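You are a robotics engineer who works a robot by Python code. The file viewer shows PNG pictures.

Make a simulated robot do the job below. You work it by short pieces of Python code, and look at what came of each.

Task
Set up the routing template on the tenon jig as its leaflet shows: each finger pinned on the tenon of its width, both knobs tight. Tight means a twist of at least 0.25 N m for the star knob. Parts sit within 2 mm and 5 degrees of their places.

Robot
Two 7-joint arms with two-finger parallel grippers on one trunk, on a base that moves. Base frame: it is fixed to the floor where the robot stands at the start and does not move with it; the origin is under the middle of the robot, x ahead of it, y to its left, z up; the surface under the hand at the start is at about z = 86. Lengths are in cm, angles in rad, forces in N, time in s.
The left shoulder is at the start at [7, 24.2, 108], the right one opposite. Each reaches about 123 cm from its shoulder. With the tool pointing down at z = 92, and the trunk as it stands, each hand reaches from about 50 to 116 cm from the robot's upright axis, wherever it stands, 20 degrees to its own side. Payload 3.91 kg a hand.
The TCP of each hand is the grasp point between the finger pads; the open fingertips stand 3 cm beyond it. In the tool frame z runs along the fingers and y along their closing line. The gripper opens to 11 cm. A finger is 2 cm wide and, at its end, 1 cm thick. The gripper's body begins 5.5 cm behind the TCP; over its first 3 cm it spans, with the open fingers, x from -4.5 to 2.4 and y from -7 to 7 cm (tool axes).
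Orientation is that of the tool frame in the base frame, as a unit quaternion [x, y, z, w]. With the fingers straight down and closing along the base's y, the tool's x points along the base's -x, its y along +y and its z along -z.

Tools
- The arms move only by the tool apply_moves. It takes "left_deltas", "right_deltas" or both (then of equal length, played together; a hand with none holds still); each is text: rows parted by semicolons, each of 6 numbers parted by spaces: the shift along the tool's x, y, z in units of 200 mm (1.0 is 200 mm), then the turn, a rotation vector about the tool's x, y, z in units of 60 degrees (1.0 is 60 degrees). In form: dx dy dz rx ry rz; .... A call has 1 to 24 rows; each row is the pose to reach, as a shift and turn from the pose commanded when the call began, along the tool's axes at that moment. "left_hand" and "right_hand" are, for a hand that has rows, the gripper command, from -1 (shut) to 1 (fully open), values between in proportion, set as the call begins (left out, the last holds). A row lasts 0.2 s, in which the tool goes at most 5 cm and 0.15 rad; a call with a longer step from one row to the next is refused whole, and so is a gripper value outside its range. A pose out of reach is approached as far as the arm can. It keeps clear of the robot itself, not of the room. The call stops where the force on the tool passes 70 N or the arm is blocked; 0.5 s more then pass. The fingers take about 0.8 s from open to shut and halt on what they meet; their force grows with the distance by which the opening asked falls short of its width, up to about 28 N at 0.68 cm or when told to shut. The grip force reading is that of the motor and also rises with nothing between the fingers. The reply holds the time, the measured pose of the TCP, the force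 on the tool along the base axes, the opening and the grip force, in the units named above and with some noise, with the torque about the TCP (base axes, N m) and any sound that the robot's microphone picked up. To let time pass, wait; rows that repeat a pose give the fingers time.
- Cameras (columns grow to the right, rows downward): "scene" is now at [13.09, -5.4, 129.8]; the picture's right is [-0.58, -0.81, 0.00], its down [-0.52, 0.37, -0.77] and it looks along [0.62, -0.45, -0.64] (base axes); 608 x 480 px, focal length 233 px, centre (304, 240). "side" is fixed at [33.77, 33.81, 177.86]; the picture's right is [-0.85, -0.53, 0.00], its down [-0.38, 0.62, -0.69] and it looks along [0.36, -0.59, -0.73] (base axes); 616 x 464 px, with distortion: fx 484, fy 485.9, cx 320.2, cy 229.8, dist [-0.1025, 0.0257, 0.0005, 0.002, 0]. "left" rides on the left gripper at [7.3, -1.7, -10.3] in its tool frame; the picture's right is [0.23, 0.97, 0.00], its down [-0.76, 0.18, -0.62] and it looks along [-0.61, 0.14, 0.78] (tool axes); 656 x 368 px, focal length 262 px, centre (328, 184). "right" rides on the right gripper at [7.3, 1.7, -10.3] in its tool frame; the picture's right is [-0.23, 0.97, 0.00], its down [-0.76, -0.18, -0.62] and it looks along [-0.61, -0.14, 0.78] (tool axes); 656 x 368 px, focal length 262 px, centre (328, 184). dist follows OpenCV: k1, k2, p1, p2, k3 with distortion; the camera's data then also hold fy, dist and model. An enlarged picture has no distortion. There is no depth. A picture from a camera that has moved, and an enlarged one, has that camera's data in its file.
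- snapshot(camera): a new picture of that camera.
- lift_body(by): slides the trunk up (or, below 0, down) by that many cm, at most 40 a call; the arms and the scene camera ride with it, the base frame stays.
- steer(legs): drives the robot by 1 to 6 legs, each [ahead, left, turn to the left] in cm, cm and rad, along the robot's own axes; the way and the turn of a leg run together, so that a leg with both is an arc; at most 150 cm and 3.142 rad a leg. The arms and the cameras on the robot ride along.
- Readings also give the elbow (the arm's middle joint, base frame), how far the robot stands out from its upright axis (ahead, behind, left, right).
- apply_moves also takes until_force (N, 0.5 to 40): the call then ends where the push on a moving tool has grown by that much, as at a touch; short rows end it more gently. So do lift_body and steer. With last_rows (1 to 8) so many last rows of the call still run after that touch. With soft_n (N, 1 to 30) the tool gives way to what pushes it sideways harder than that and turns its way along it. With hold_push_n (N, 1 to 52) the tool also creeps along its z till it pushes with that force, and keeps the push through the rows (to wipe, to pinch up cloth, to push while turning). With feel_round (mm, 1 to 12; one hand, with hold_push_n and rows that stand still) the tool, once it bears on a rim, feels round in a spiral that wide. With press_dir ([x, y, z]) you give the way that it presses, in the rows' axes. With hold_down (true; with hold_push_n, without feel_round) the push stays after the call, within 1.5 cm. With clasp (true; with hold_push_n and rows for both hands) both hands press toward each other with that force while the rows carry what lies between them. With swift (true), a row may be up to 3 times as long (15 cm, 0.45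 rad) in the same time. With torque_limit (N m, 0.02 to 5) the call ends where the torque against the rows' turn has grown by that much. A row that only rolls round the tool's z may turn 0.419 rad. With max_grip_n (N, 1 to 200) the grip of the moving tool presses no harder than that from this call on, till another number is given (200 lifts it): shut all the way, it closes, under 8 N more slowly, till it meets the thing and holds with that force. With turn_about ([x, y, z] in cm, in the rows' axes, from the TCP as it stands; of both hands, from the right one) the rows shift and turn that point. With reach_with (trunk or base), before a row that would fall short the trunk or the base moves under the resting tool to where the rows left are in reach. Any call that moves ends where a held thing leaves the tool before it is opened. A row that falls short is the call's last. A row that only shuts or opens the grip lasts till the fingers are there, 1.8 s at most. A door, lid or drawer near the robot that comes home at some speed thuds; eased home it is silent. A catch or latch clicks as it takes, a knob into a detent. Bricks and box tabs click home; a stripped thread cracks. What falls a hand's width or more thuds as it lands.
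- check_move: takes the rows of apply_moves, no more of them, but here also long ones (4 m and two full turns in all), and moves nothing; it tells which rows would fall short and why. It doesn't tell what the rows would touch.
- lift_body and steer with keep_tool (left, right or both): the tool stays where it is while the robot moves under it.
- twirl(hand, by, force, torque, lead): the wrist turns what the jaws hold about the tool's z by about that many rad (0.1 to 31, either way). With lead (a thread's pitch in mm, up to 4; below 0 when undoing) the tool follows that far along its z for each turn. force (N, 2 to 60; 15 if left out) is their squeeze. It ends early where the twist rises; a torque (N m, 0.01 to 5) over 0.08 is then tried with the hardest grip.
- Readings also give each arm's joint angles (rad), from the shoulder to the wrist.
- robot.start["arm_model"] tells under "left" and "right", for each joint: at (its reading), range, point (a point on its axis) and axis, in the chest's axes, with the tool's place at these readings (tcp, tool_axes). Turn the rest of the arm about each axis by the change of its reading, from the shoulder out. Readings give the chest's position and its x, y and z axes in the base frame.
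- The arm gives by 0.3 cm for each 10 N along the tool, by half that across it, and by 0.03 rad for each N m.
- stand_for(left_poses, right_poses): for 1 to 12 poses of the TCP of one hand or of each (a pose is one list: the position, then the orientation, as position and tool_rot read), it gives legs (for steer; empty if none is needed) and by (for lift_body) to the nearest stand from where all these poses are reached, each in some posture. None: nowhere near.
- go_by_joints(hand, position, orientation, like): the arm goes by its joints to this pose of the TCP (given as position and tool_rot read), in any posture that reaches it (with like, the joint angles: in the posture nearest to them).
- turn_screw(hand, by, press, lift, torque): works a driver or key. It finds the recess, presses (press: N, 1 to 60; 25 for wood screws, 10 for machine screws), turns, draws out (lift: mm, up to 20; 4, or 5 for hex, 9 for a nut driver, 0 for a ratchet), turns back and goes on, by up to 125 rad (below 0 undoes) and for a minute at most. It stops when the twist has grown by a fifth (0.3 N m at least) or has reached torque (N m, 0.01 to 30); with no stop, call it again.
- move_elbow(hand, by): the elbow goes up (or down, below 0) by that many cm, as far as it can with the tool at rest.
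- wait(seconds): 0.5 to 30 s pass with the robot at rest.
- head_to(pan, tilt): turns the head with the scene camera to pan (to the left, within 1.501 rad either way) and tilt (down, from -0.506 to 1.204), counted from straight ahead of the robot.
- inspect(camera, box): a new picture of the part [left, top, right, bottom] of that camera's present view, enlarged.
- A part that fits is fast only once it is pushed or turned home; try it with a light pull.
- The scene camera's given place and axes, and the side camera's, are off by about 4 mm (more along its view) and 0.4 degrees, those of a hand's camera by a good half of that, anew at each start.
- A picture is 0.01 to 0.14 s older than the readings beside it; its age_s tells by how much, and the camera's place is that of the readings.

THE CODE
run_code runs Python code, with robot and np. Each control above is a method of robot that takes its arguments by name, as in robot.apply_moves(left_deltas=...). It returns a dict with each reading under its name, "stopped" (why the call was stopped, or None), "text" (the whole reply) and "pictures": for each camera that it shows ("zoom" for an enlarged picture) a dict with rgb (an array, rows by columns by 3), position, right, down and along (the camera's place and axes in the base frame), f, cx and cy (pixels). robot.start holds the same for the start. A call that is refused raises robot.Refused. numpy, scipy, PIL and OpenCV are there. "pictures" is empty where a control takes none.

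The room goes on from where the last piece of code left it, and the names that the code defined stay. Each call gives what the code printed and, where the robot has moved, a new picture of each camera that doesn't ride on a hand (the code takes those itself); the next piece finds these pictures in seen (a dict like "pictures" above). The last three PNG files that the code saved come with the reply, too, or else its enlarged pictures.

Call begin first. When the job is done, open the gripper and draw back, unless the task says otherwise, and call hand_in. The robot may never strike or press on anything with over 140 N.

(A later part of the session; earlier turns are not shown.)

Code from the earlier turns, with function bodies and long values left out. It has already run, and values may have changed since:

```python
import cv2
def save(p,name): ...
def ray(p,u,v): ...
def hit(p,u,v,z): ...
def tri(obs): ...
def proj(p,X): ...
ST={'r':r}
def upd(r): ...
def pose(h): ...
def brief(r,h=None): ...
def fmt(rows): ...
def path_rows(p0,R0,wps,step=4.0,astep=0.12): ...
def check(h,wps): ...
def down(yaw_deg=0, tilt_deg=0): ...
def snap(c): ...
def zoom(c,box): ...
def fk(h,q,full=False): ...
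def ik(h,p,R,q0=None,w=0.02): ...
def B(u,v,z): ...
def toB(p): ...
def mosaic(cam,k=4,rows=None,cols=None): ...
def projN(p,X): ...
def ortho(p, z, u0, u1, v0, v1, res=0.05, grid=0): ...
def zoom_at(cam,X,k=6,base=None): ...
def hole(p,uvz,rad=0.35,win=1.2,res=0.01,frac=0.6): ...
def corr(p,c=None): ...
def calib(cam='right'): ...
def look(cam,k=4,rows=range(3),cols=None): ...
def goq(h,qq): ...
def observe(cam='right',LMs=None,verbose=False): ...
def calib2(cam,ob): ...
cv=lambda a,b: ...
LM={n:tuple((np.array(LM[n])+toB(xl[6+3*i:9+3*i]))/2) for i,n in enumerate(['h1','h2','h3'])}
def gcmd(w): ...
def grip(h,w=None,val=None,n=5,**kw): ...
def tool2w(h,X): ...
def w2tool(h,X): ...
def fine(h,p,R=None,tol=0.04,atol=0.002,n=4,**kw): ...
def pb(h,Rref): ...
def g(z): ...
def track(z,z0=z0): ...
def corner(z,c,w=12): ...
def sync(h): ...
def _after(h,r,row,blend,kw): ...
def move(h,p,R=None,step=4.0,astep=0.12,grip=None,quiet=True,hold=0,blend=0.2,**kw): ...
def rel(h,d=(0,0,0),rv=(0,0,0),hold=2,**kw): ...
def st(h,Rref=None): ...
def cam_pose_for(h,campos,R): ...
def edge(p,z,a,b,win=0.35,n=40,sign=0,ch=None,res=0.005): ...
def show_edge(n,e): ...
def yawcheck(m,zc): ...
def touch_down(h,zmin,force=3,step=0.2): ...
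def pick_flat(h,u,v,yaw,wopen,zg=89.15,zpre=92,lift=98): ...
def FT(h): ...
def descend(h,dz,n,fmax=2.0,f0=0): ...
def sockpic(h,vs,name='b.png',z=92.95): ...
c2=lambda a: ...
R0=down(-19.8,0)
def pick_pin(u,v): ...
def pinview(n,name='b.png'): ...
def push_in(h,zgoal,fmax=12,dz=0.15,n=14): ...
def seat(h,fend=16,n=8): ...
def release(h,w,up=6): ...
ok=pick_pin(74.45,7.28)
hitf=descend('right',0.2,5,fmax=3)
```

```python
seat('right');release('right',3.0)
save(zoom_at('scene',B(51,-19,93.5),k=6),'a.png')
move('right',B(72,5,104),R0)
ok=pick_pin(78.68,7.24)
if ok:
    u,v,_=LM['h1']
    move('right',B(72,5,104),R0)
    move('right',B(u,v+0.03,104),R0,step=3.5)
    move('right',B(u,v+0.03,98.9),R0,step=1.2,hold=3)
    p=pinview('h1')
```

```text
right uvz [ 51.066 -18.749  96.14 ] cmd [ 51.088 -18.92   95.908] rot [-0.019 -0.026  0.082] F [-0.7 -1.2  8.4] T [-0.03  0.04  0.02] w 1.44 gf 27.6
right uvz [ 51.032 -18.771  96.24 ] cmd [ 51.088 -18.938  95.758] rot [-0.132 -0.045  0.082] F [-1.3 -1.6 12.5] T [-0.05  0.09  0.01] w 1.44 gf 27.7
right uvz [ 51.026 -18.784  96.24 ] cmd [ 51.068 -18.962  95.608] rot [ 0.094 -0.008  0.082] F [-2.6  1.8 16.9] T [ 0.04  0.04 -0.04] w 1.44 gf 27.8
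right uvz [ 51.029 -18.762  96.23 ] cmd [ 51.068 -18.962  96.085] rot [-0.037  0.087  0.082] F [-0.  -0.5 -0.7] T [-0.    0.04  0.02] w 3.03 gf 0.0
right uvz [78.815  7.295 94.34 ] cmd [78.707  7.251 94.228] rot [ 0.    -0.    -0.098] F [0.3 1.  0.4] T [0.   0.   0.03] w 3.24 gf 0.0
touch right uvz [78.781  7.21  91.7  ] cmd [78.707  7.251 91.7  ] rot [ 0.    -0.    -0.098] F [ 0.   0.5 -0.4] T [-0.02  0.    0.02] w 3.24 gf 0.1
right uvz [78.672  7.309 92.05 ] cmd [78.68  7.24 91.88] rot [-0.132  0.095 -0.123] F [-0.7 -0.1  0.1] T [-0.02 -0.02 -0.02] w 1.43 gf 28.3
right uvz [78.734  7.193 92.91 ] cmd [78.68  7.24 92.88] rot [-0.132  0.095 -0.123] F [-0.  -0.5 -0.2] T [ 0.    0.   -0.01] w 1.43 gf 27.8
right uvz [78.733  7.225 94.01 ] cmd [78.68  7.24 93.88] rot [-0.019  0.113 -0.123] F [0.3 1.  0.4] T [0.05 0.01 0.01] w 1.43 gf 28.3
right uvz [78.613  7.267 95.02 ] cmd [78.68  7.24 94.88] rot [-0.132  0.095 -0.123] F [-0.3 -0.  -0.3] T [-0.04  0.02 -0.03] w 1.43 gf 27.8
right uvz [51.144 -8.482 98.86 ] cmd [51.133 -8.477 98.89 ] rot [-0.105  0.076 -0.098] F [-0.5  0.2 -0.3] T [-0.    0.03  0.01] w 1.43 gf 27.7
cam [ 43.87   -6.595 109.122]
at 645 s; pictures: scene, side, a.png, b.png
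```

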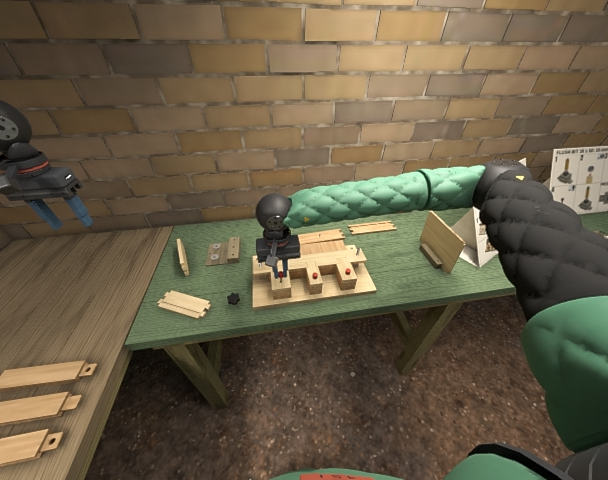

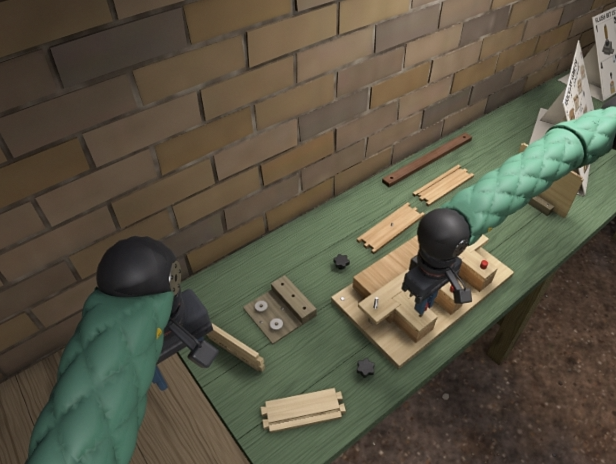

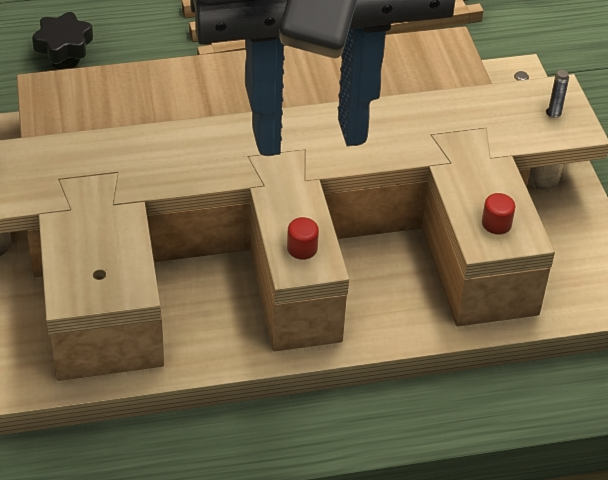

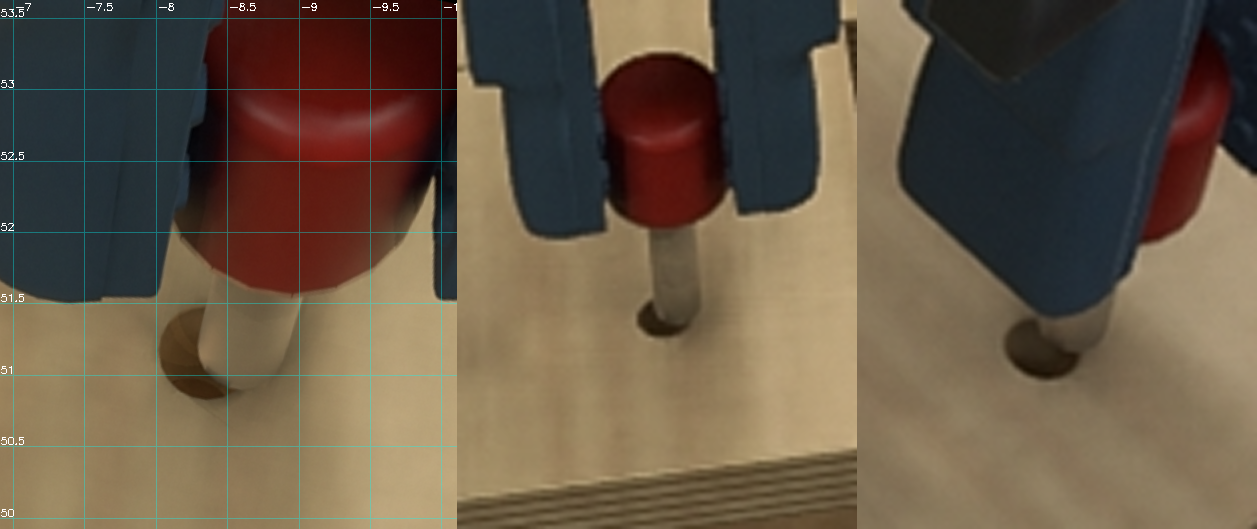

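```python
rel('right',(0.08,0.17,-0.1),hold=4)
p=pinview('h1','a.png')
```

```text
right uvz [51.291 -8.325 98.68 ] cmd [51.213 -8.307 98.79 ] rot [-0.105  0.076 -0.098] F [-0.1  0.6 -0.3] T [-0.03 -0.02 -0.01] w 1.43 gf 28.2
cam [ 44.103  -6.504 109.022]
at 647 s; pictures: scene, side, a.png
```

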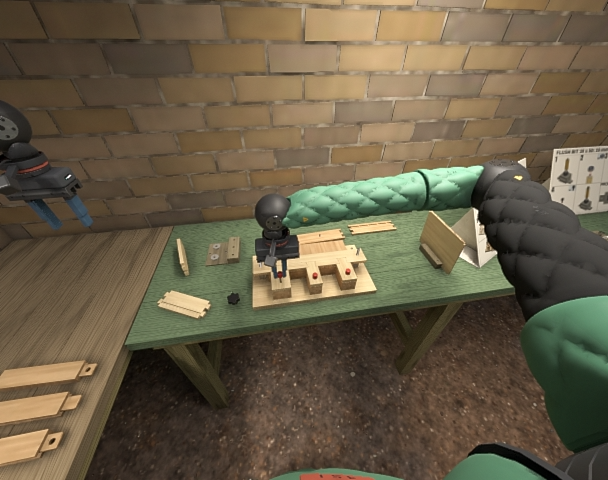

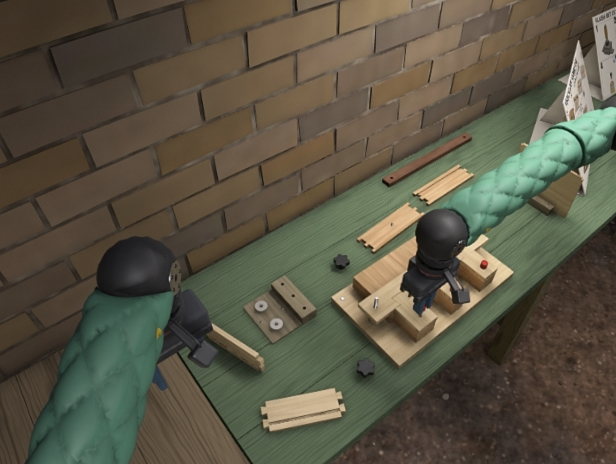

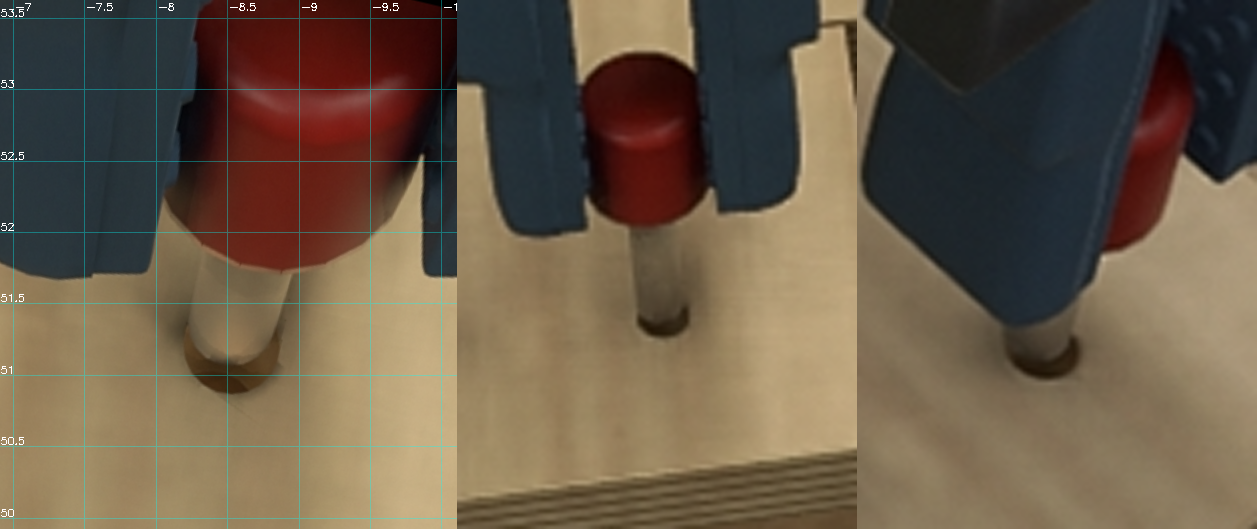

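```python
rel('right',(-0.04,-0.03,-0.1),hold=4)
hitf=descend('right',0.2,4,fmax=3)
if not hitf:
    rel('right',(-0.02,-0.04,0))
    ok=push_in('right',96.35,dz=0.2,fmax=15,n=16)
    if ok:
        seat('right');release('right',3.0)
save(zoom_at('scene',B(51,-13,93.5),k=6),'a.png')
```

```text
right uvz [51.067 -8.35  98.41 ] cmd [51.173 -8.337 98.49 ] rot [-0.105  0.076 -0.098] F [-0.5  0.7  0.5] T [0.03 0.   0.01] w 1.43 gf 27.6
right uvz [51.18  -8.311 98.24 ] cmd [51.173 -8.337 98.29 ] rot [-0.105  0.076 -0.098] F [ 0.  -0.3 -0.4] T [ 0.02 -0.02  0.01] w 1.43 gf 27.6
right uvz [51.311 -8.382 98.   ] cmd [51.173 -8.337 98.09 ] rot [-0.105  0.076 -0.098] F [-0.2 -0.1 -0.8] T [0.   0.02 0.  ] w 1.43 gf 28.5
right uvz [51.273 -8.395 97.89 ] cmd [51.173 -8.337 97.89 ] rot [-0.163 -0.282 -0.098] F [ 1.1 -3.7  2.3] T [-0.19 -0.1   0.02] w 1.43 gf 28.1
right uvz [51.29  -8.505 97.75 ] cmd [51.192 -8.446 97.69 ] rot [-0.068 -0.151 -0.098] F [ 0.8 -1.7  3.2] T [-0.07 -0.04  0.02] w 1.43 gf 28.1
right uvz [51.178 -8.365 97.58 ] cmd [51.192 -8.481 97.49 ] rot [ 0.045 -0.132 -0.098] F [-0.1 -0.   2.6] T [-0.06 -0.02  0.  ] w 1.43 gf 27.8
right uvz [51.277 -8.436 97.4  ] cmd [51.192 -8.481 97.29 ] rot [ 0.045 -0.132 -0.098] F [ 0.7 -0.5  2.4] T [-0.04 -0.04 -0.02] w 1.43 gf 28.4
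right uvz [51.271 -8.512 97.17 ] cmd [51.192 -8.481 97.09 ] rot [ 0.234  0.131 -0.098] F [-1.5 -0.9  2.5] T [-0.02  0.1  -0.01] w 1.43 gf 28.2
right uvz [51.188 -8.425 96.99 ] cmd [51.162 -8.481 96.89 ] rot [ 0.515 -0.171 -0.211] F [0.2 1.1 5.1] T [ 0.06 -0.02  0.03] w 1.43 gf 27.7
right uvz [51.302 -8.417 96.86 ] cmd [51.162 -8.458 96.69 ] rot [ 0.158 -0.114 -0.098] F [ 0.1 -1.   9.5] T [-0.03  0.02  0.02] w 1.43 gf 27.6
right uvz [51.308 -8.436 96.85 ] cmd [51.162 -8.478 96.64 ] rot [ 0.421 -0.303 -0.098] F [0.5 0.8 8. ] T [ 0.06 -0.06  0.03] w 1.43 gf 28.0
right uvz [51.216 -8.383 96.63 ] cmd [51.162 -8.478 96.44 ] rot [ 0.158 -0.114 -0.211] F [ 0.4 -1.2  8. ] T [-0.03 -0.    0.  ] w 1.43 gf 27.3
right uvz [51.267 -8.408 96.38 ] cmd [51.162 -8.503 96.24 ] rot [ 0.403 -0.19   0.014] F [0.7 1.8 4.9] T [ 0.08 -0.02  0.04] w 1.43 gf 27.5
right uvz [51.176 -8.482 96.3  ] cmd [51.162 -8.466 96.04 ] rot [ 0.045 -0.132 -0.098] F [0.9 0.2 7.2] T [-0.03 -0.    0.02] w 1.43 gf 27.9
right uvz [51.256 -8.528 96.23 ] cmd [51.162 -8.466 95.89 ] rot [ 0.026 -0.019 -0.098] F [ 0.4 -2.7  9.2] T [-0.    0.03  0.01] w 1.43 gf 27.5
right uvz [51.262 -8.547 96.23 ] cmd [51.162 -8.506 95.74 ] rot [ 0.158 -0.114 -0.098] F [ 0.8  1.9 14.1] T [0.02 0.06 0.03] w 1.43 gf 28.0
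right uvz [51.262 -8.547 96.22 ] cmd [51.162 -8.478 95.59 ] rot [ 0.421 -0.303  0.014] F [ 0.4  1.3 16.2] T [0.04 0.04 0.  ] w 1.43 gf 28.5
right uvz [51.265 -8.525 96.2  ] cmd [51.162 -8.478 96.046] rot [ 0.139 -0.     0.014] F [-0.2 -0.3 -0.5] T [-0.01  0.04 -0.01] w 3.02 gf 0.1
at 673 s; pictures: scene, side, a.png
```

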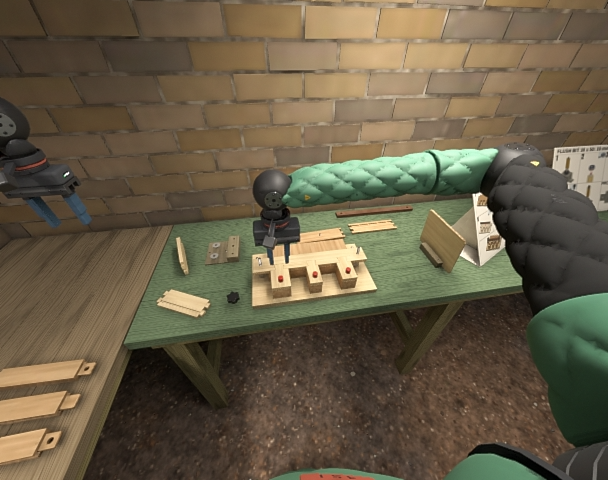

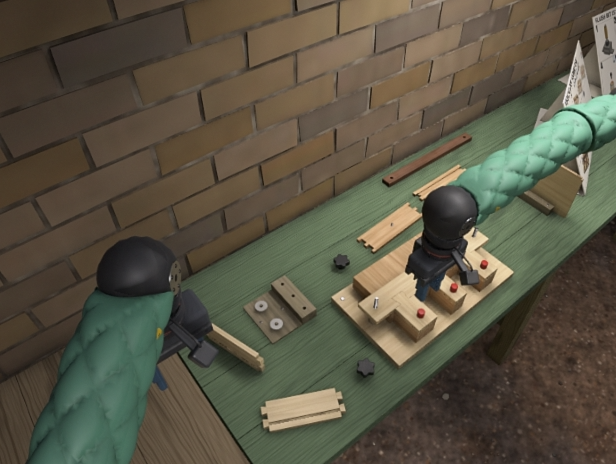

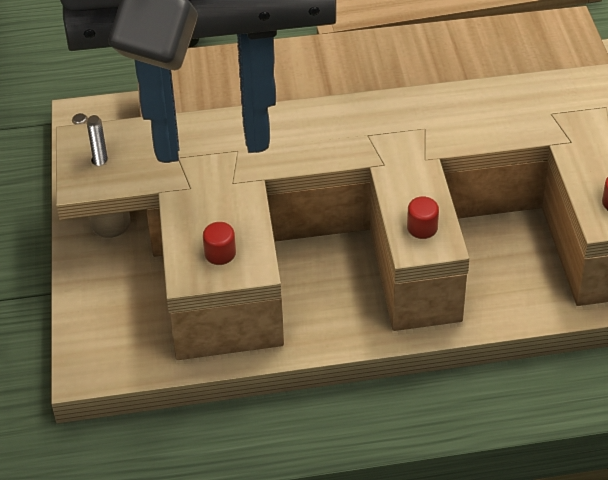

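```python
print(ST['r']['robot x, y, heading'],ST['r']['chest position'])
Rb=down(-109.5,0)
move('right',B(65,-40,108),down(-70,0),grip=gcmd(7.4))
move('right',B(84,-56.3,104),Rb,hold=2,quiet=False)
upd(robot.wait(seconds=0.5))
s=zoom_at('side',tool2w('right',[0,0,-10]),k=4);im=s['rgb'].copy()
for X in [[0,0,-19],[0,6,-19],[0,-6,-19],[2.4,5.4,-5.5],[2.4,-5.4,-5.5],[-4.5,5.4,-5.5],[-4.5,-5.4,-5.5]]:
    c=proj(s,tool2w('right',X));cv2.circle(im,(int(c[0]),int(c[1])),2,(255,0,0),-1)
C=tool2w('right',[0,0,-19]);c=proj(s,C);rr=s['f']*5.5/((C-s['position'])@s['along']);cv2.circle(im,(int(c[0]),int(c[1])),int(rr),(255,255,0),1)
save(im,'a.png')
move('right',B(80,-56.3,118),down(-19.8,12),hold=2)
m=look('right',rows=range(2))
save(ortho(m,87.4,78,98,-78,-34,0.04,2),'b.png')
```

```text
[-10.59, -2.54, -0.366] [-9.39, -2.64, 125.84]
right p [60.62, -80.81, 104.09] q [0.817, 0.577, 0.003, 0.002] F [0.3, -0.2, -1.0] T [0.02, 0.0, 0.01] w 7.34 gf 0.0 J [1.534, 0.859, -1.55, 1.229, -1.592, 1.541, -1.222]
  >> right joints allow a turn about the tool's z of: [4.189, -1.745]
at 682 s; pictures: scene, side, a.png, b.png
```

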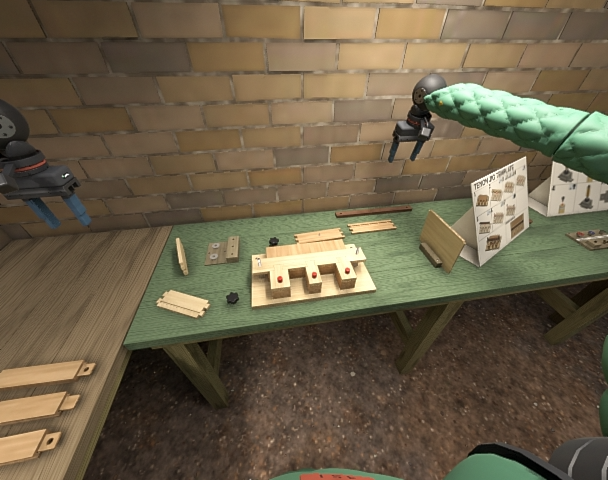

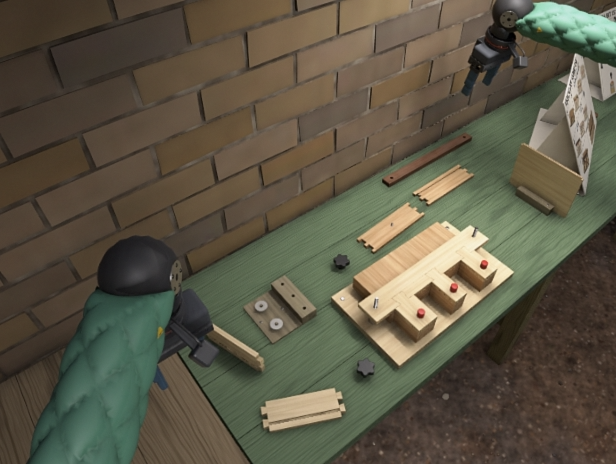

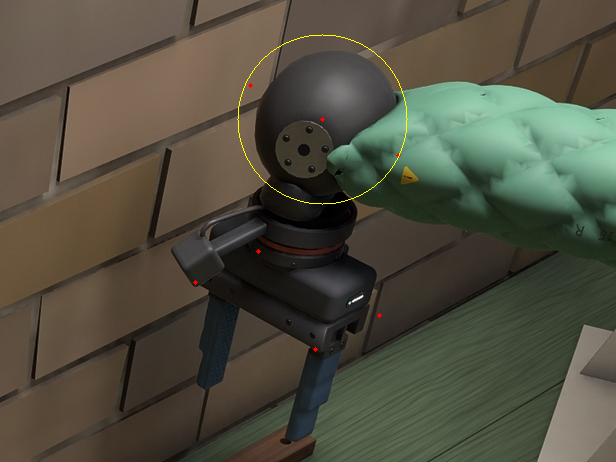

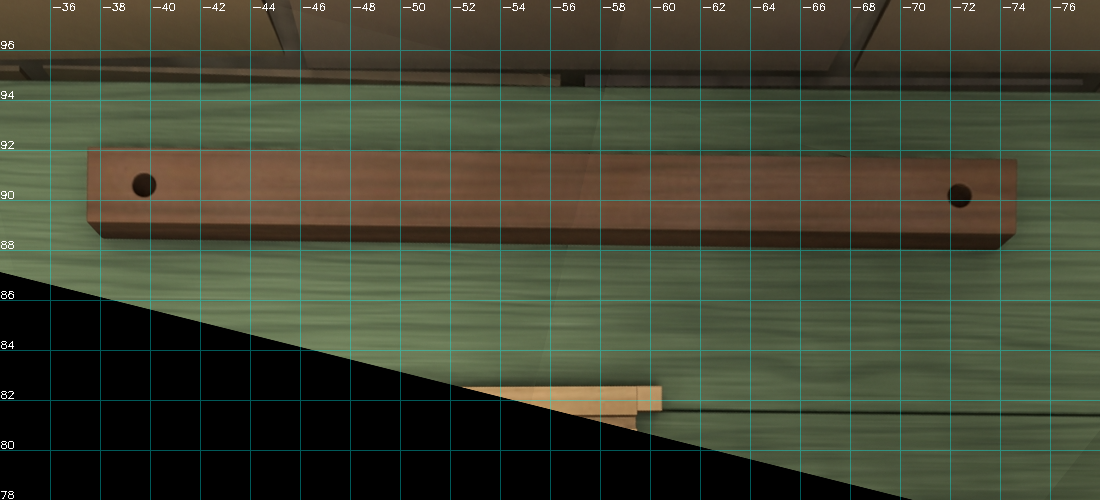

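```python
Rb=down(-109.9,0)
move('right',B(84,-56.05,106),Rb)
r=upd(robot.move_elbow(hand='right',by=10));print(toB(r['right_elbow']),r['right_joint angles']);sync('right')
move('right',B(86.5,-56.05,97),Rb,step=2.5);print(toB(ST['r']['right_elbow']))
r=move('right',B(88.45,-56.05,92),Rb,step=0.5,until_force=4,hold=2);st('right');print(toB(ST['r']['right_elbow']))
upd(robot.wait(seconds=0.5))
m=look('right',rows=range(2),cols=range(4))
save(ortho(m,87.5,80,98,-66,-46,0.025,1),'b.png')
save(zoom_at('side',tool2w('right',[0,0,-3]),k=4),'a.png')
```

```text
[ 35.074 -67.15  137.02 ] [1.901, 0.78, -2.178, 1.227, -1.216, 1.304, -1.26]
[ 38.567 -64.896 132.6  ]
right uvz [ 88.462 -55.802  92.   ] cmd [ 88.452 -56.     92.   ] rot [ 0.128  0.021 -0.243] F [ 0.  -0.4  0.6] T [ 0.01 -0.01  0.02] w 7.34 gf 0.0
[ 40.97  -62.429 128.83 ]
at 692 s; pictures: scene, side, b.png, a.png
```

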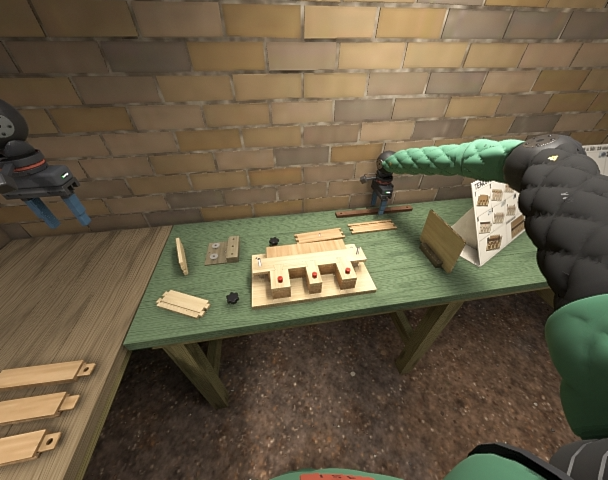

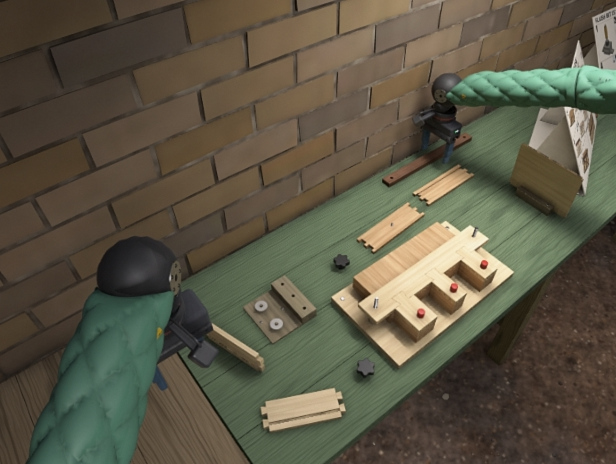

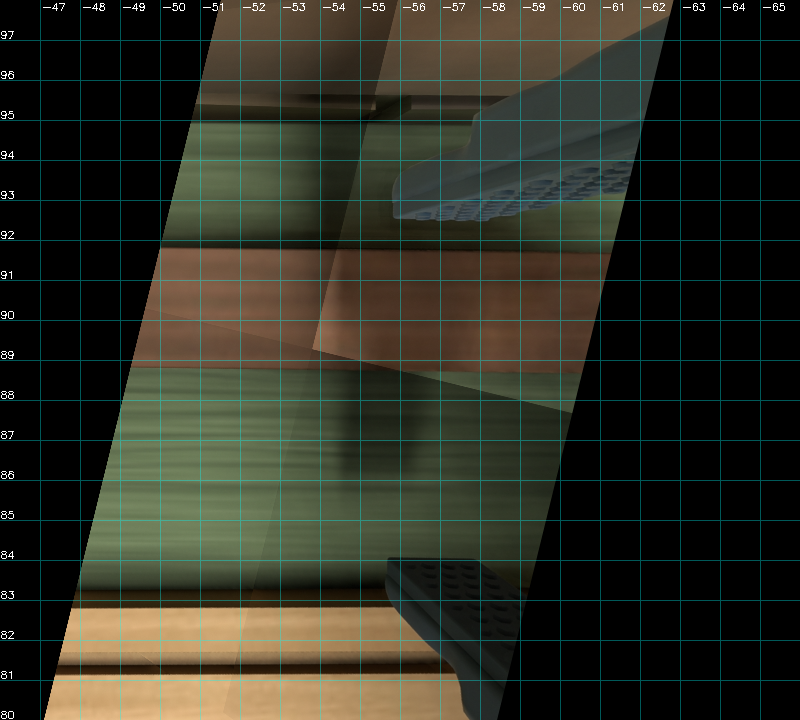

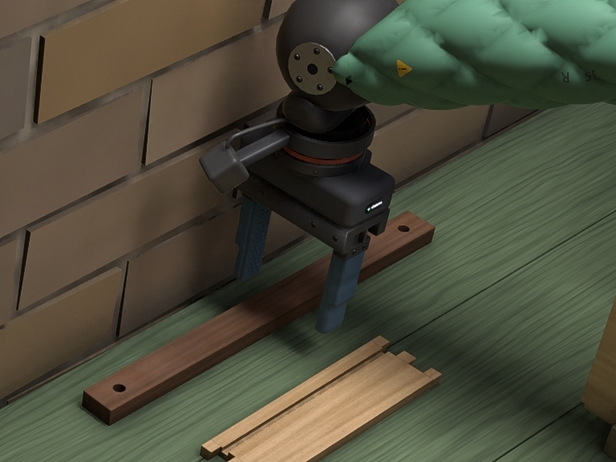

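```python
rel('right',(0.1,-0.1,0))
touch_down('right',88.5)
zt=pose('right')[0][2]
if zt<89.3:
    rel('right',(0,0,0.2))
    for w in [6.4,5.4,4.4,3.6]:
        grip('right',w=w,n=3);st('right')
    grip('right',val=-1,n=6);upd(robot.wait(seconds=0.5));st('right')
    rel('right',(-0.3,0,1.5),step=0.5);st('right')
    move('right',B(85.5,-56,95),Rb,step=1.5,hold=2);upd(robot.wait(seconds=1));st('right')
save(zoom_at('side',tool2w('right',[0,0,0]),k=4),'a.png')
```

```text
touch right uvz [ 88.592 -56.085  89.05 ] cmd [ 88.552 -56.1    89.05 ] rot [ 0.128  0.021 -0.243] F [1.4 1.3 1.9] T [ 0.02  0.02 -0.03] w 7.34 gf 0.1
right uvz [ 88.679 -56.181  89.18 ] cmd [ 88.552 -56.1    89.25 ] rot [ 0.035  0.088 -0.243] F [-0.3 -0.4  0. ] T [0.01 0.   0.  ] w 6.35 gf 0.1
right uvz [ 88.764 -56.184  89.15 ] cmd [ 88.552 -56.1    89.25 ] rot [ 0.035  0.088 -0.243] F [-0.3  0.3  0. ] T [ 0.02 -0.02 -0.01] w 5.36 gf 0.0
right uvz [ 88.642 -56.014  89.11 ] cmd [ 88.552 -56.1    89.25 ] rot [-0.073 -0.258 -0.243] F [-1.2  0.2 -0.7] T [0.02 0.01 0.06] w 4.34 gf 0.0
right uvz [ 88.618 -56.16   89.16 ] cmd [ 88.552 -56.1    89.25 ] rot [-0.006 -0.165 -0.243] F [ 0.2 -0.3 -0.3] T [-0.01 -0.    0.05] w 3.53 gf 0.0
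right uvz [ 88.65 -56.16  89.13] cmd [ 88.552 -56.1    89.25 ] rot [-0.166 -0.191 -0.243] F [-0.3 -0.3 -0.4] T [-0.01  0.01  0.05] w 2.94 gf 27.9
right uvz [ 88.329 -56.06   90.73 ] cmd [ 88.252 -56.1    90.75 ] rot [-0.166 -0.191 -0.243] F [-0.4 -0.1 -0.9] T [0.   0.   0.02] w 2.94 gf 28.0
right uvz [ 85.535 -55.942  94.83 ] cmd [ 85.513 -55.988  94.96 ] rot [-0.046 -0.221 -0.115] F [ 0.6 -0.6 -1.8] T [-0.    0.01  0.  ] w 2.94 gf 28.2
at 708 s; pictures: scene, side, a.png
```

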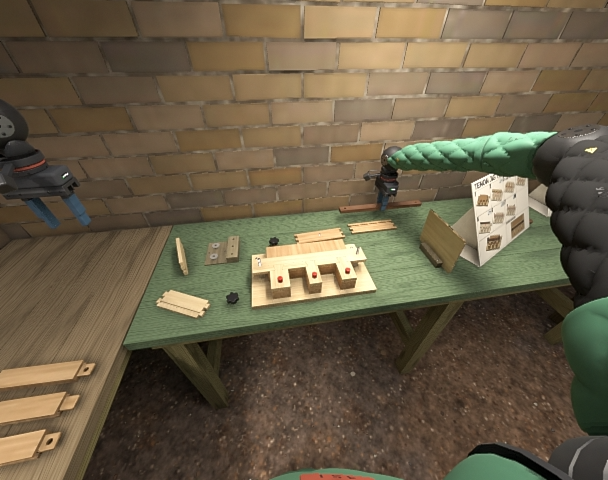

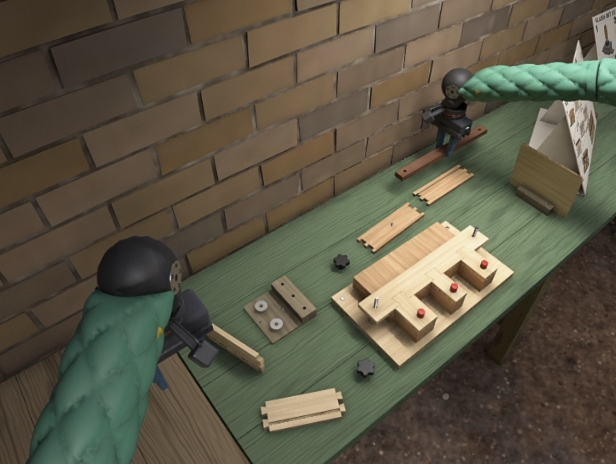

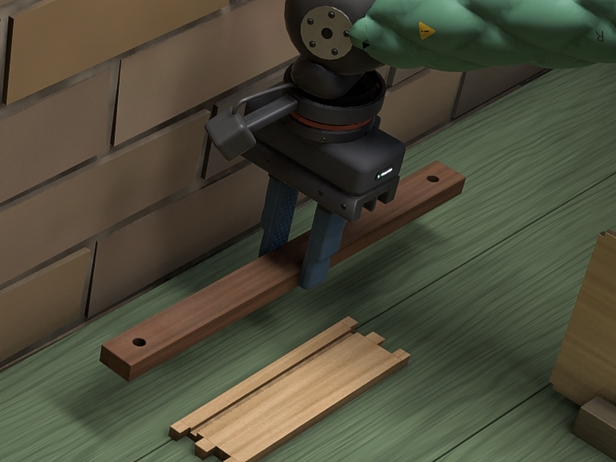

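```python
Rb=down(-109.8,0)
move('right',B(84,-54,105),Rb,step=2.5)
move('right',B(80,-22,106),Rb,step=3)
move('right',B(58.45,-18.9,105),Rb,step=3)
move('right',B(58.45,-18.9,100.0),Rb,step=1,hold=3);st('right',Rb)
Rl=down(70.2,-18)
tp=cam_pose_for('left',B(58.85,-2.9,118),Rl)
move('left',B(58,16,113),down(70.2,0))
move('left',tp+B(0,4,3),Rl,step=2.5)
move('left',tp,Rl,step=1.5,hold=3)
upd(robot.wait(seconds=0.5))
def lefthole(z,name='b.png'):
    p=corr(zoom_at('left',B(58.6,-2.6,z),k=6));save(ortho(p,z,57.1,60.1,-4.1,-1.1,0.006,0.5),name);print('lcam',toB(p['position']));return p
lefthole(98.4)
m=look('right',rows=range(2),cols=range(4))
save(ortho(m,98.4,50,68,-24,-8,0.025,1),'a.png')
```

```text
right uvz [ 58.279 -18.906 100.04 ] cmd [ 58.416 -18.901 100.008] rot [-0.227 -0.119  0.103] F [-0.4 -0.1 -1.5] T [ 0.04 -0.02 -0.03] w 2.94 gf 27.9
lcam [ 59.001  -2.434 117.516]
at 725 s; pictures: scene, side, b.png, a.png
```

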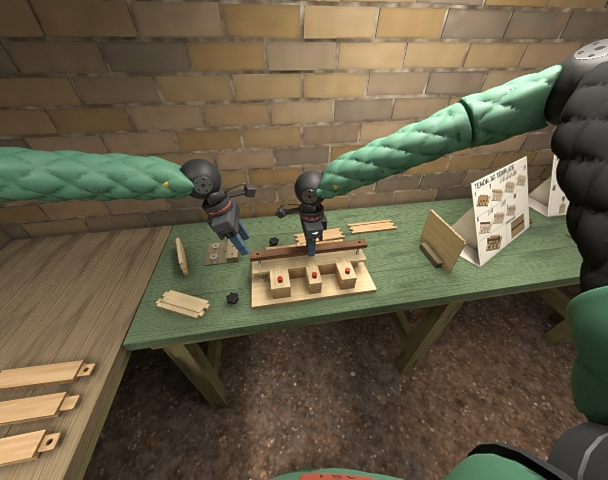

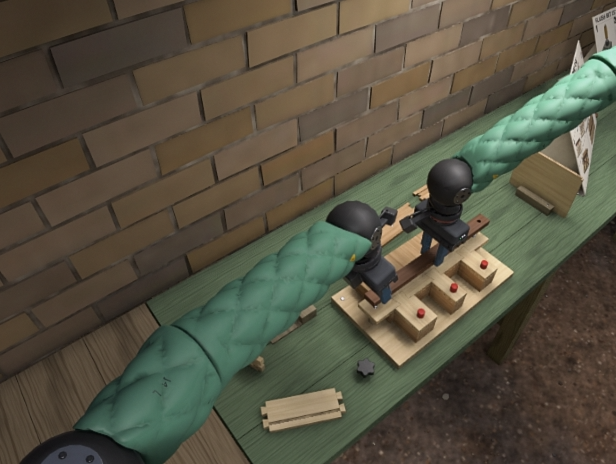

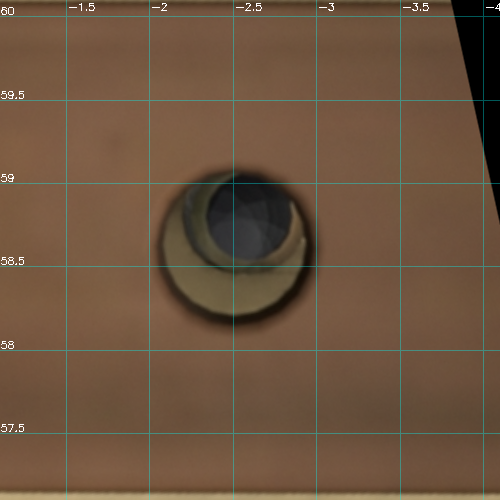

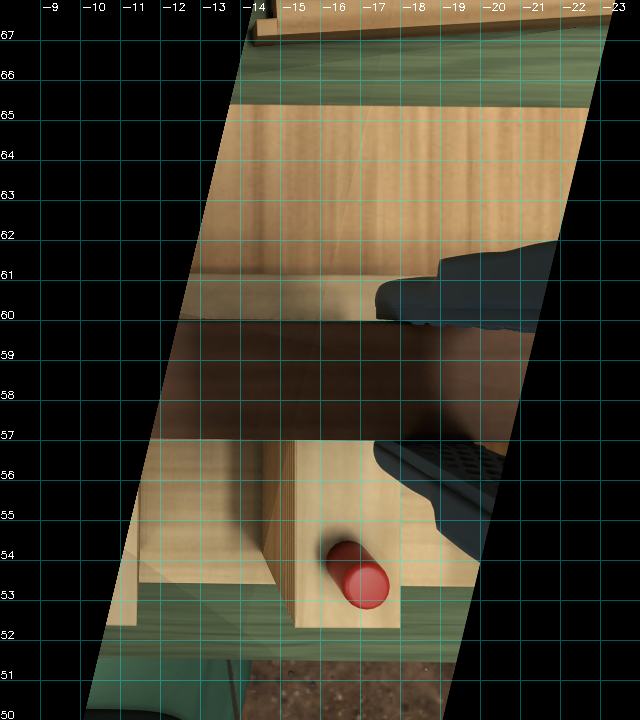

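```python
def baryaw(m,zb):
    a=show_edge('bar back',edge(m,zb,(60.0,-12.8),(59.97,-17.2),win=0.4))
    b=show_edge('bar front',edge(m,zb,(57.05,-12.1),(57.0,-17.1),win=0.4))
    c=show_edge('wp back',edge(m,91.8,(68.15,-15),(68.0,-27),win=0.4))
    d=show_edge('finger front',edge(m,92.97,(48.75,-9.6),(48.62,-20.5),n=70,win=0.4))
baryaw(m,98.4)
rel('right',(0.14,-0.08,-0.3),hold=4);upd(robot.wait(seconds=0.5));st('right',Rb)
lefthole(98.1)
m=look('right',rows=range(2),cols=range(4));baryaw(m,98.1)
```

```text
bar back [ 60.029 -12.8  ] [ 59.984 -17.2  ] yaw -0.585 ok 1.00
bar front [ 57.035 -12.1  ] [ 56.983 -17.1  ] yaw -0.594 ok 1.00
wp back [ 68.207 -15.001] [ 68.087 -27.001] yaw -0.576 ok 1.00
finger front [48.708 -9.6  ] [ 48.595 -20.5  ] yaw -0.596 ok 0.43
right uvz [ 58.446 -19.112  99.71 ] cmd [ 58.556 -18.981  99.708] rot [-0.227 -0.119  0.103] F [-0.1  0.7 -1.5] T [-0.    0.01  0.02] w 2.94 gf 27.9
lcam [ 59.001  -2.434 117.526]
bar back [ 60.186 -12.801] [ 60.148 -17.201] yaw -0.504 ok 1.00
bar front [ 57.17  -12.101] [ 57.124 -17.101] yaw -0.534 ok 1.00
wp back [ 68.278 -15.002] [ 68.163 -27.002] yaw -0.551 ok 0.97
finger front [48.684 -9.599] [ 48.598 -20.5  ] yaw -0.456 ok 0.41
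at 727 s; pictures: scene, side, b.png
```

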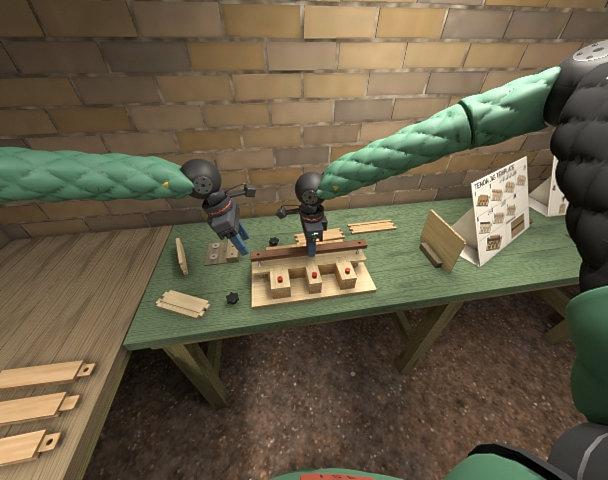

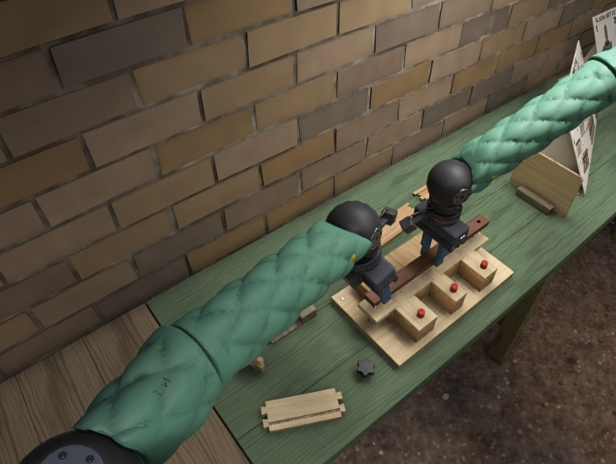

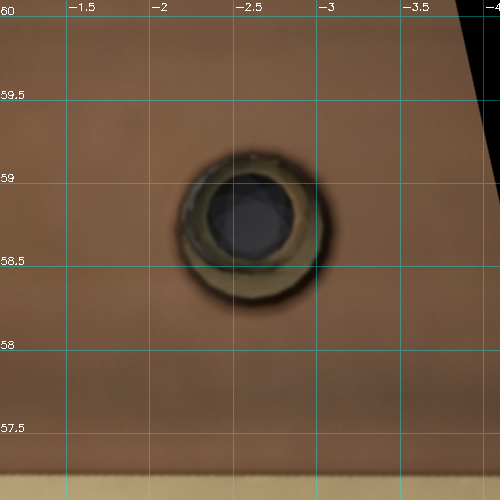

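```python
rel('right',(0.03,0.03,0))
for i in range(16):
    r=rel('right',(0,0,-0.3),hold=3);st('right',Rb)
    F,T=FT('right')
    if F[2]>3 or abs(T[0])>0.2: break
save(zoom_at('scene',B(58.5,-19,94),k=3),'a.png')
```

```text
right uvz [ 58.567 -18.943  99.28 ] cmd [ 58.586 -18.951  99.408] rot [-0.227 -0.119  0.103] F [-0.  -0.5 -0.7] T [ 0.    0.   -0.02] w 2.94 gf 28.5
right uvz [ 58.613 -19.075  98.79 ] cmd [ 58.586 -18.951  99.108] rot [ 0.093 -0.067  0.009] F [-1.2  0.7 -0.6] T [-0.01  0.07 -0.19] w 2.94 gf 27.5
right uvz [ 58.674 -18.884  98.66 ] cmd [ 58.586 -18.951  98.808] rot [ 0.093 -0.067  0.009] F [-0.4  0.4 -1.4] T [ 0.03  0.02 -0.08] w 2.94 gf 27.9
right uvz [ 58.616 -19.053  98.39 ] cmd [ 58.586 -18.951  98.508] rot [ 0.186 -0.134  0.009] F [-0.6  0.8 -0.5] T [-0.04  0.01  0.01] w 2.94 gf 27.5
right uvz [ 58.63  -19.122  98.08 ] cmd [ 58.586 -18.951  98.208] rot [ 0.186 -0.134  0.009] F [-0.3 -0.  -0.8] T [0.   0.09 0.01] w 2.94 gf 28.2
right uvz [ 58.622 -18.977  97.88 ] cmd [ 58.586 -18.951  97.908] rot [ 0.186 -0.134  0.009] F [ 0.7 -1.4 -1.1] T [-0.02  0.03  0.01] w 2.94 gf 28.1
right uvz [ 58.609 -18.971  97.65 ] cmd [ 58.586 -18.951  97.608] rot [ 0.026 -0.16   0.009] F [-0.5 -0.3 -1.5] T [-0.01 -0.03  0.02] w 2.94 gf 28.1
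right uvz [ 58.667 -19.046  97.2  ] cmd [ 58.586 -18.951  97.308] rot [ 0.186 -0.134  0.009] F [-0.  -0.2 -1. ] T [ 0.    0.   -0.04] w 2.94 gf 28.5
right uvz [ 58.568 -19.006  97.01 ] cmd [ 58.586 -18.951  97.008] rot [0.067 0.093 0.009] F [-2.9 -0.3  0.6] T [-0.02  0.08 -0.04] w 2.94 gf 27.9
right uvz [ 58.707 -19.011  96.75 ] cmd [ 58.586 -18.951  96.708] rot [ 0.093 -0.067  0.009] F [-5.   0.1  0.2] T [ 0.01  0.08 -0.04] w 2.94 gf 28.4
right uvz [ 58.627 -18.933  96.51 ] cmd [ 58.586 -18.951  96.408] rot [ 0.093 -0.067  0.009] F [-4.  -0.3  1. ] T [-0.02  0.09  0.02] w 2.94 gf 28.1
right uvz [ 58.561 -18.924  96.2  ] cmd [ 58.586 -18.951  96.108] rot [-0.067 -0.093  0.009] F [-0.9 -2.   1.3] T [-0.12  0.06  0.  ] w 2.94 gf 27.2
right uvz [ 58.561 -18.924  96.2  ] cmd [ 58.586 -18.951  95.808] rot [-0.067 -0.093  0.009] F [-2.8 -3.1  8.1] T [-0.05  0.1   0.01] w 2.94 gf 27.8
at 740 s; pictures: scene, side, a.png
```

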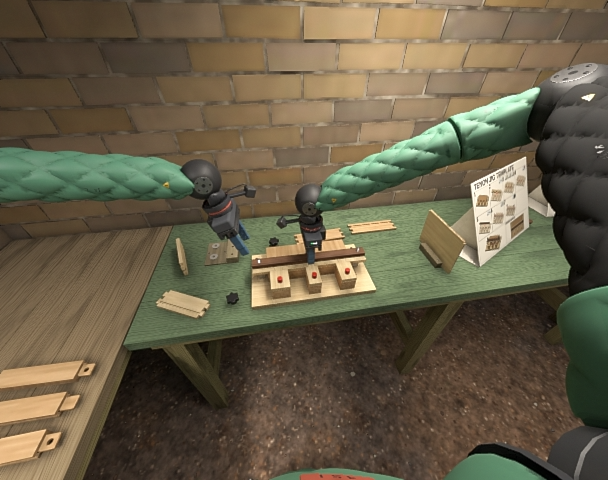

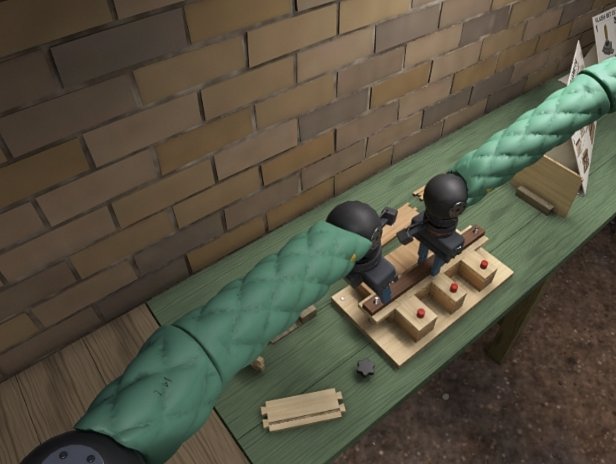

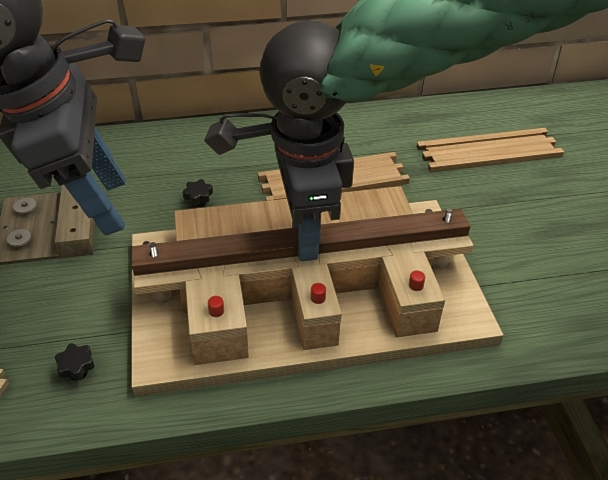

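```python
rel('right',(-0.05,-0.04,0))
release('right',4.2)
move('left',B(58,14,112),down(70,0));move('left',B(58,38,118),down(-19.8,0))
move('right',B(62,-5,106),R0)
def pick_washer(u,v):
    move('right',B(u,v,99),R0,grip=gcmd(4.0))
    move('right',B(u,v,91.5),R0,step=1.5,hold=3);st('right')
    touch_down('right',89.2)
    zt=pose('right')[0][2]
    if zt>89.95 or zt<89.3: print('odd height');return False
    move('right',B(u,v,zt+0.42),R0,hold=3,blend=0);st('right')
    grip('right',w=3.1,n=3);grip('right',val=-1,n=6);upd(robot.wait(seconds=0.5));st('right')
    for i in range(2): rel('right',(0,0,0.6),step=0.3);st('right')
    move('right',B(u,v,96),R0,step=2,hold=2)
    return True
pick_washer(71.55,14.13)
z=zoom_at('right',tool2w('right',[0,0,2.7]),k=5);save(z,'b.png')
save(zoom_at('scene',tool2w('right',[0,0,3.5]),k=6),'a.png')
```

```text
right uvz [ 58.576 -18.908  96.21 ] cmd [ 58.536 -18.991  96.03 ] rot [ 0.138 -0.043 -0.011] F [-0.6 -0.1  0. ] T [ 0.   -0.01  0.01] w 4.22 gf 0.0
right uvz [71.706 13.873 91.29 ] cmd [71.581 14.079 91.458] rot [-0.196  0.061  0.082] F [-0.2 -0.1  0.9] T [ 0.03  0.01 -0.03] w 4.02 gf 0.0
touch right uvz [71.687 14.079 89.61 ] cmd [71.581 14.079 89.61 ] rot [-0.196  0.061  0.195] F [-0.  -0.2  0. ] T [ 0.   -0.03  0.01] w 4.02 gf 0.1
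right uvz [71.655 14.142 90.05 ] cmd [71.55 14.13 90.03] rot [-0.245  0.076  0.216] F [-0.4  0.5 -0.2] T [ 0.   -0.03  0.  ] w 4.02 gf 0.0
right uvz [71.639 14.157 90.09 ] cmd [71.55 14.13 90.03] rot [0.302 0.282 0.348] F [ 1.1  0.3 -0.3] T [ 0.03  0.01 -0.03] w 2.69 gf 28.0
right uvz [71.669 14.041 90.78 ] cmd [71.55 14.13 90.63] rot [0.302 0.282 0.216] F [-0.1 -0.7  2.5] T [-0.01 -0.   -0.02] w 2.69 gf 27.5
right uvz [71.554 14.128 91.38 ] cmd [71.55 14.13 91.23] rot [0.302 0.282 0.348] F [-0.3  0.4 -0.5] T [ 0.01  0.03 -0.03] w 2.69 gf 27.9
at 770 s; pictures: scene, side, b.png, a.png
```

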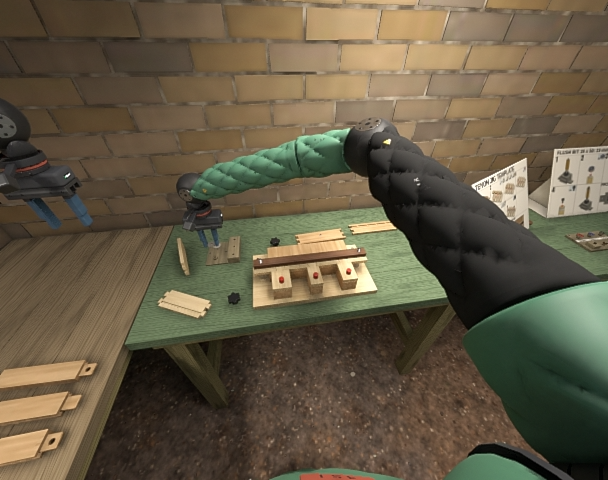

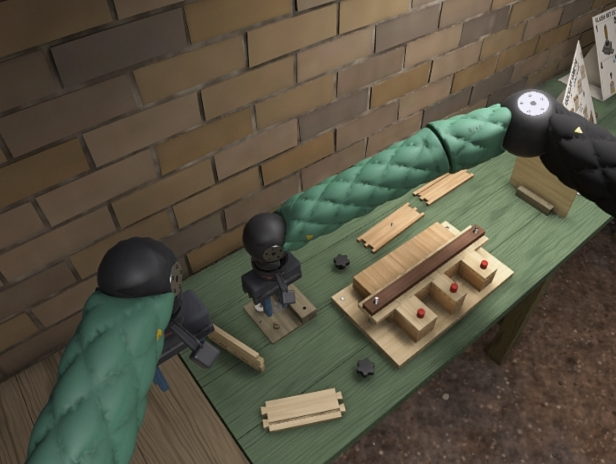

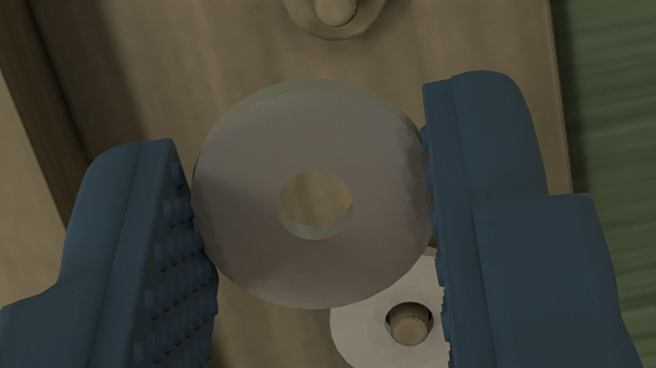

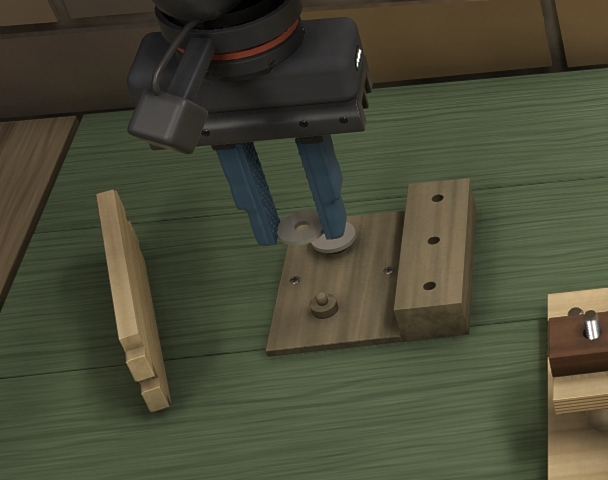

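```python
STUD={'L':(58.73,-2.72),'R':(58.35,-35.22)}
def studview(n,zplane,name='b.png',h='right',span=2.2):
    u,v=STUD[n];upd(robot.wait(seconds=0.5));st(h)
    p=corr(zoom_at(h,B(u,v,96.3),k=4));o=ortho(p,zplane,u-span,u+span,v-span,v+span,span/260,0.5)
    ims=[o]
    for cam in('scene','side'):
        s=zoom_at(cam,B(u,v,96),k=6);c=proj(s,B(u,v,96)).astype(int);ims.append(cv2.resize(s['rgb'][c[1]-65:c[1]+65,c[0]-50:c[0]+50],(400,o.shape[0]),interpolation=cv2.INTER_CUBIC))
    save(np.hstack(ims),name);print('cam',toB(p['position']));return p
u,v=STUD['R']
move('right',B(68,8,104),R0)
move('right',B(u,v,104),R0,step=3.5)
move('right',B(u,v,99.6),R0,step=1.2,hold=3)
p=studview('R',pose('right')[0][2]-2.55)
```

```text
right uvz [ 58.27 -35.3   99.54] cmd [ 58.332 -35.237  99.59 ] rot [-0.105  0.076 -0.189] F [ 0.1 -0.7 -0.2] T [ 0.01 -0.02  0.  ] w 2.69 gf 28.4
cam [ 50.95  -33.218 109.992]
at 776 s; pictures: scene, side, b.png
```

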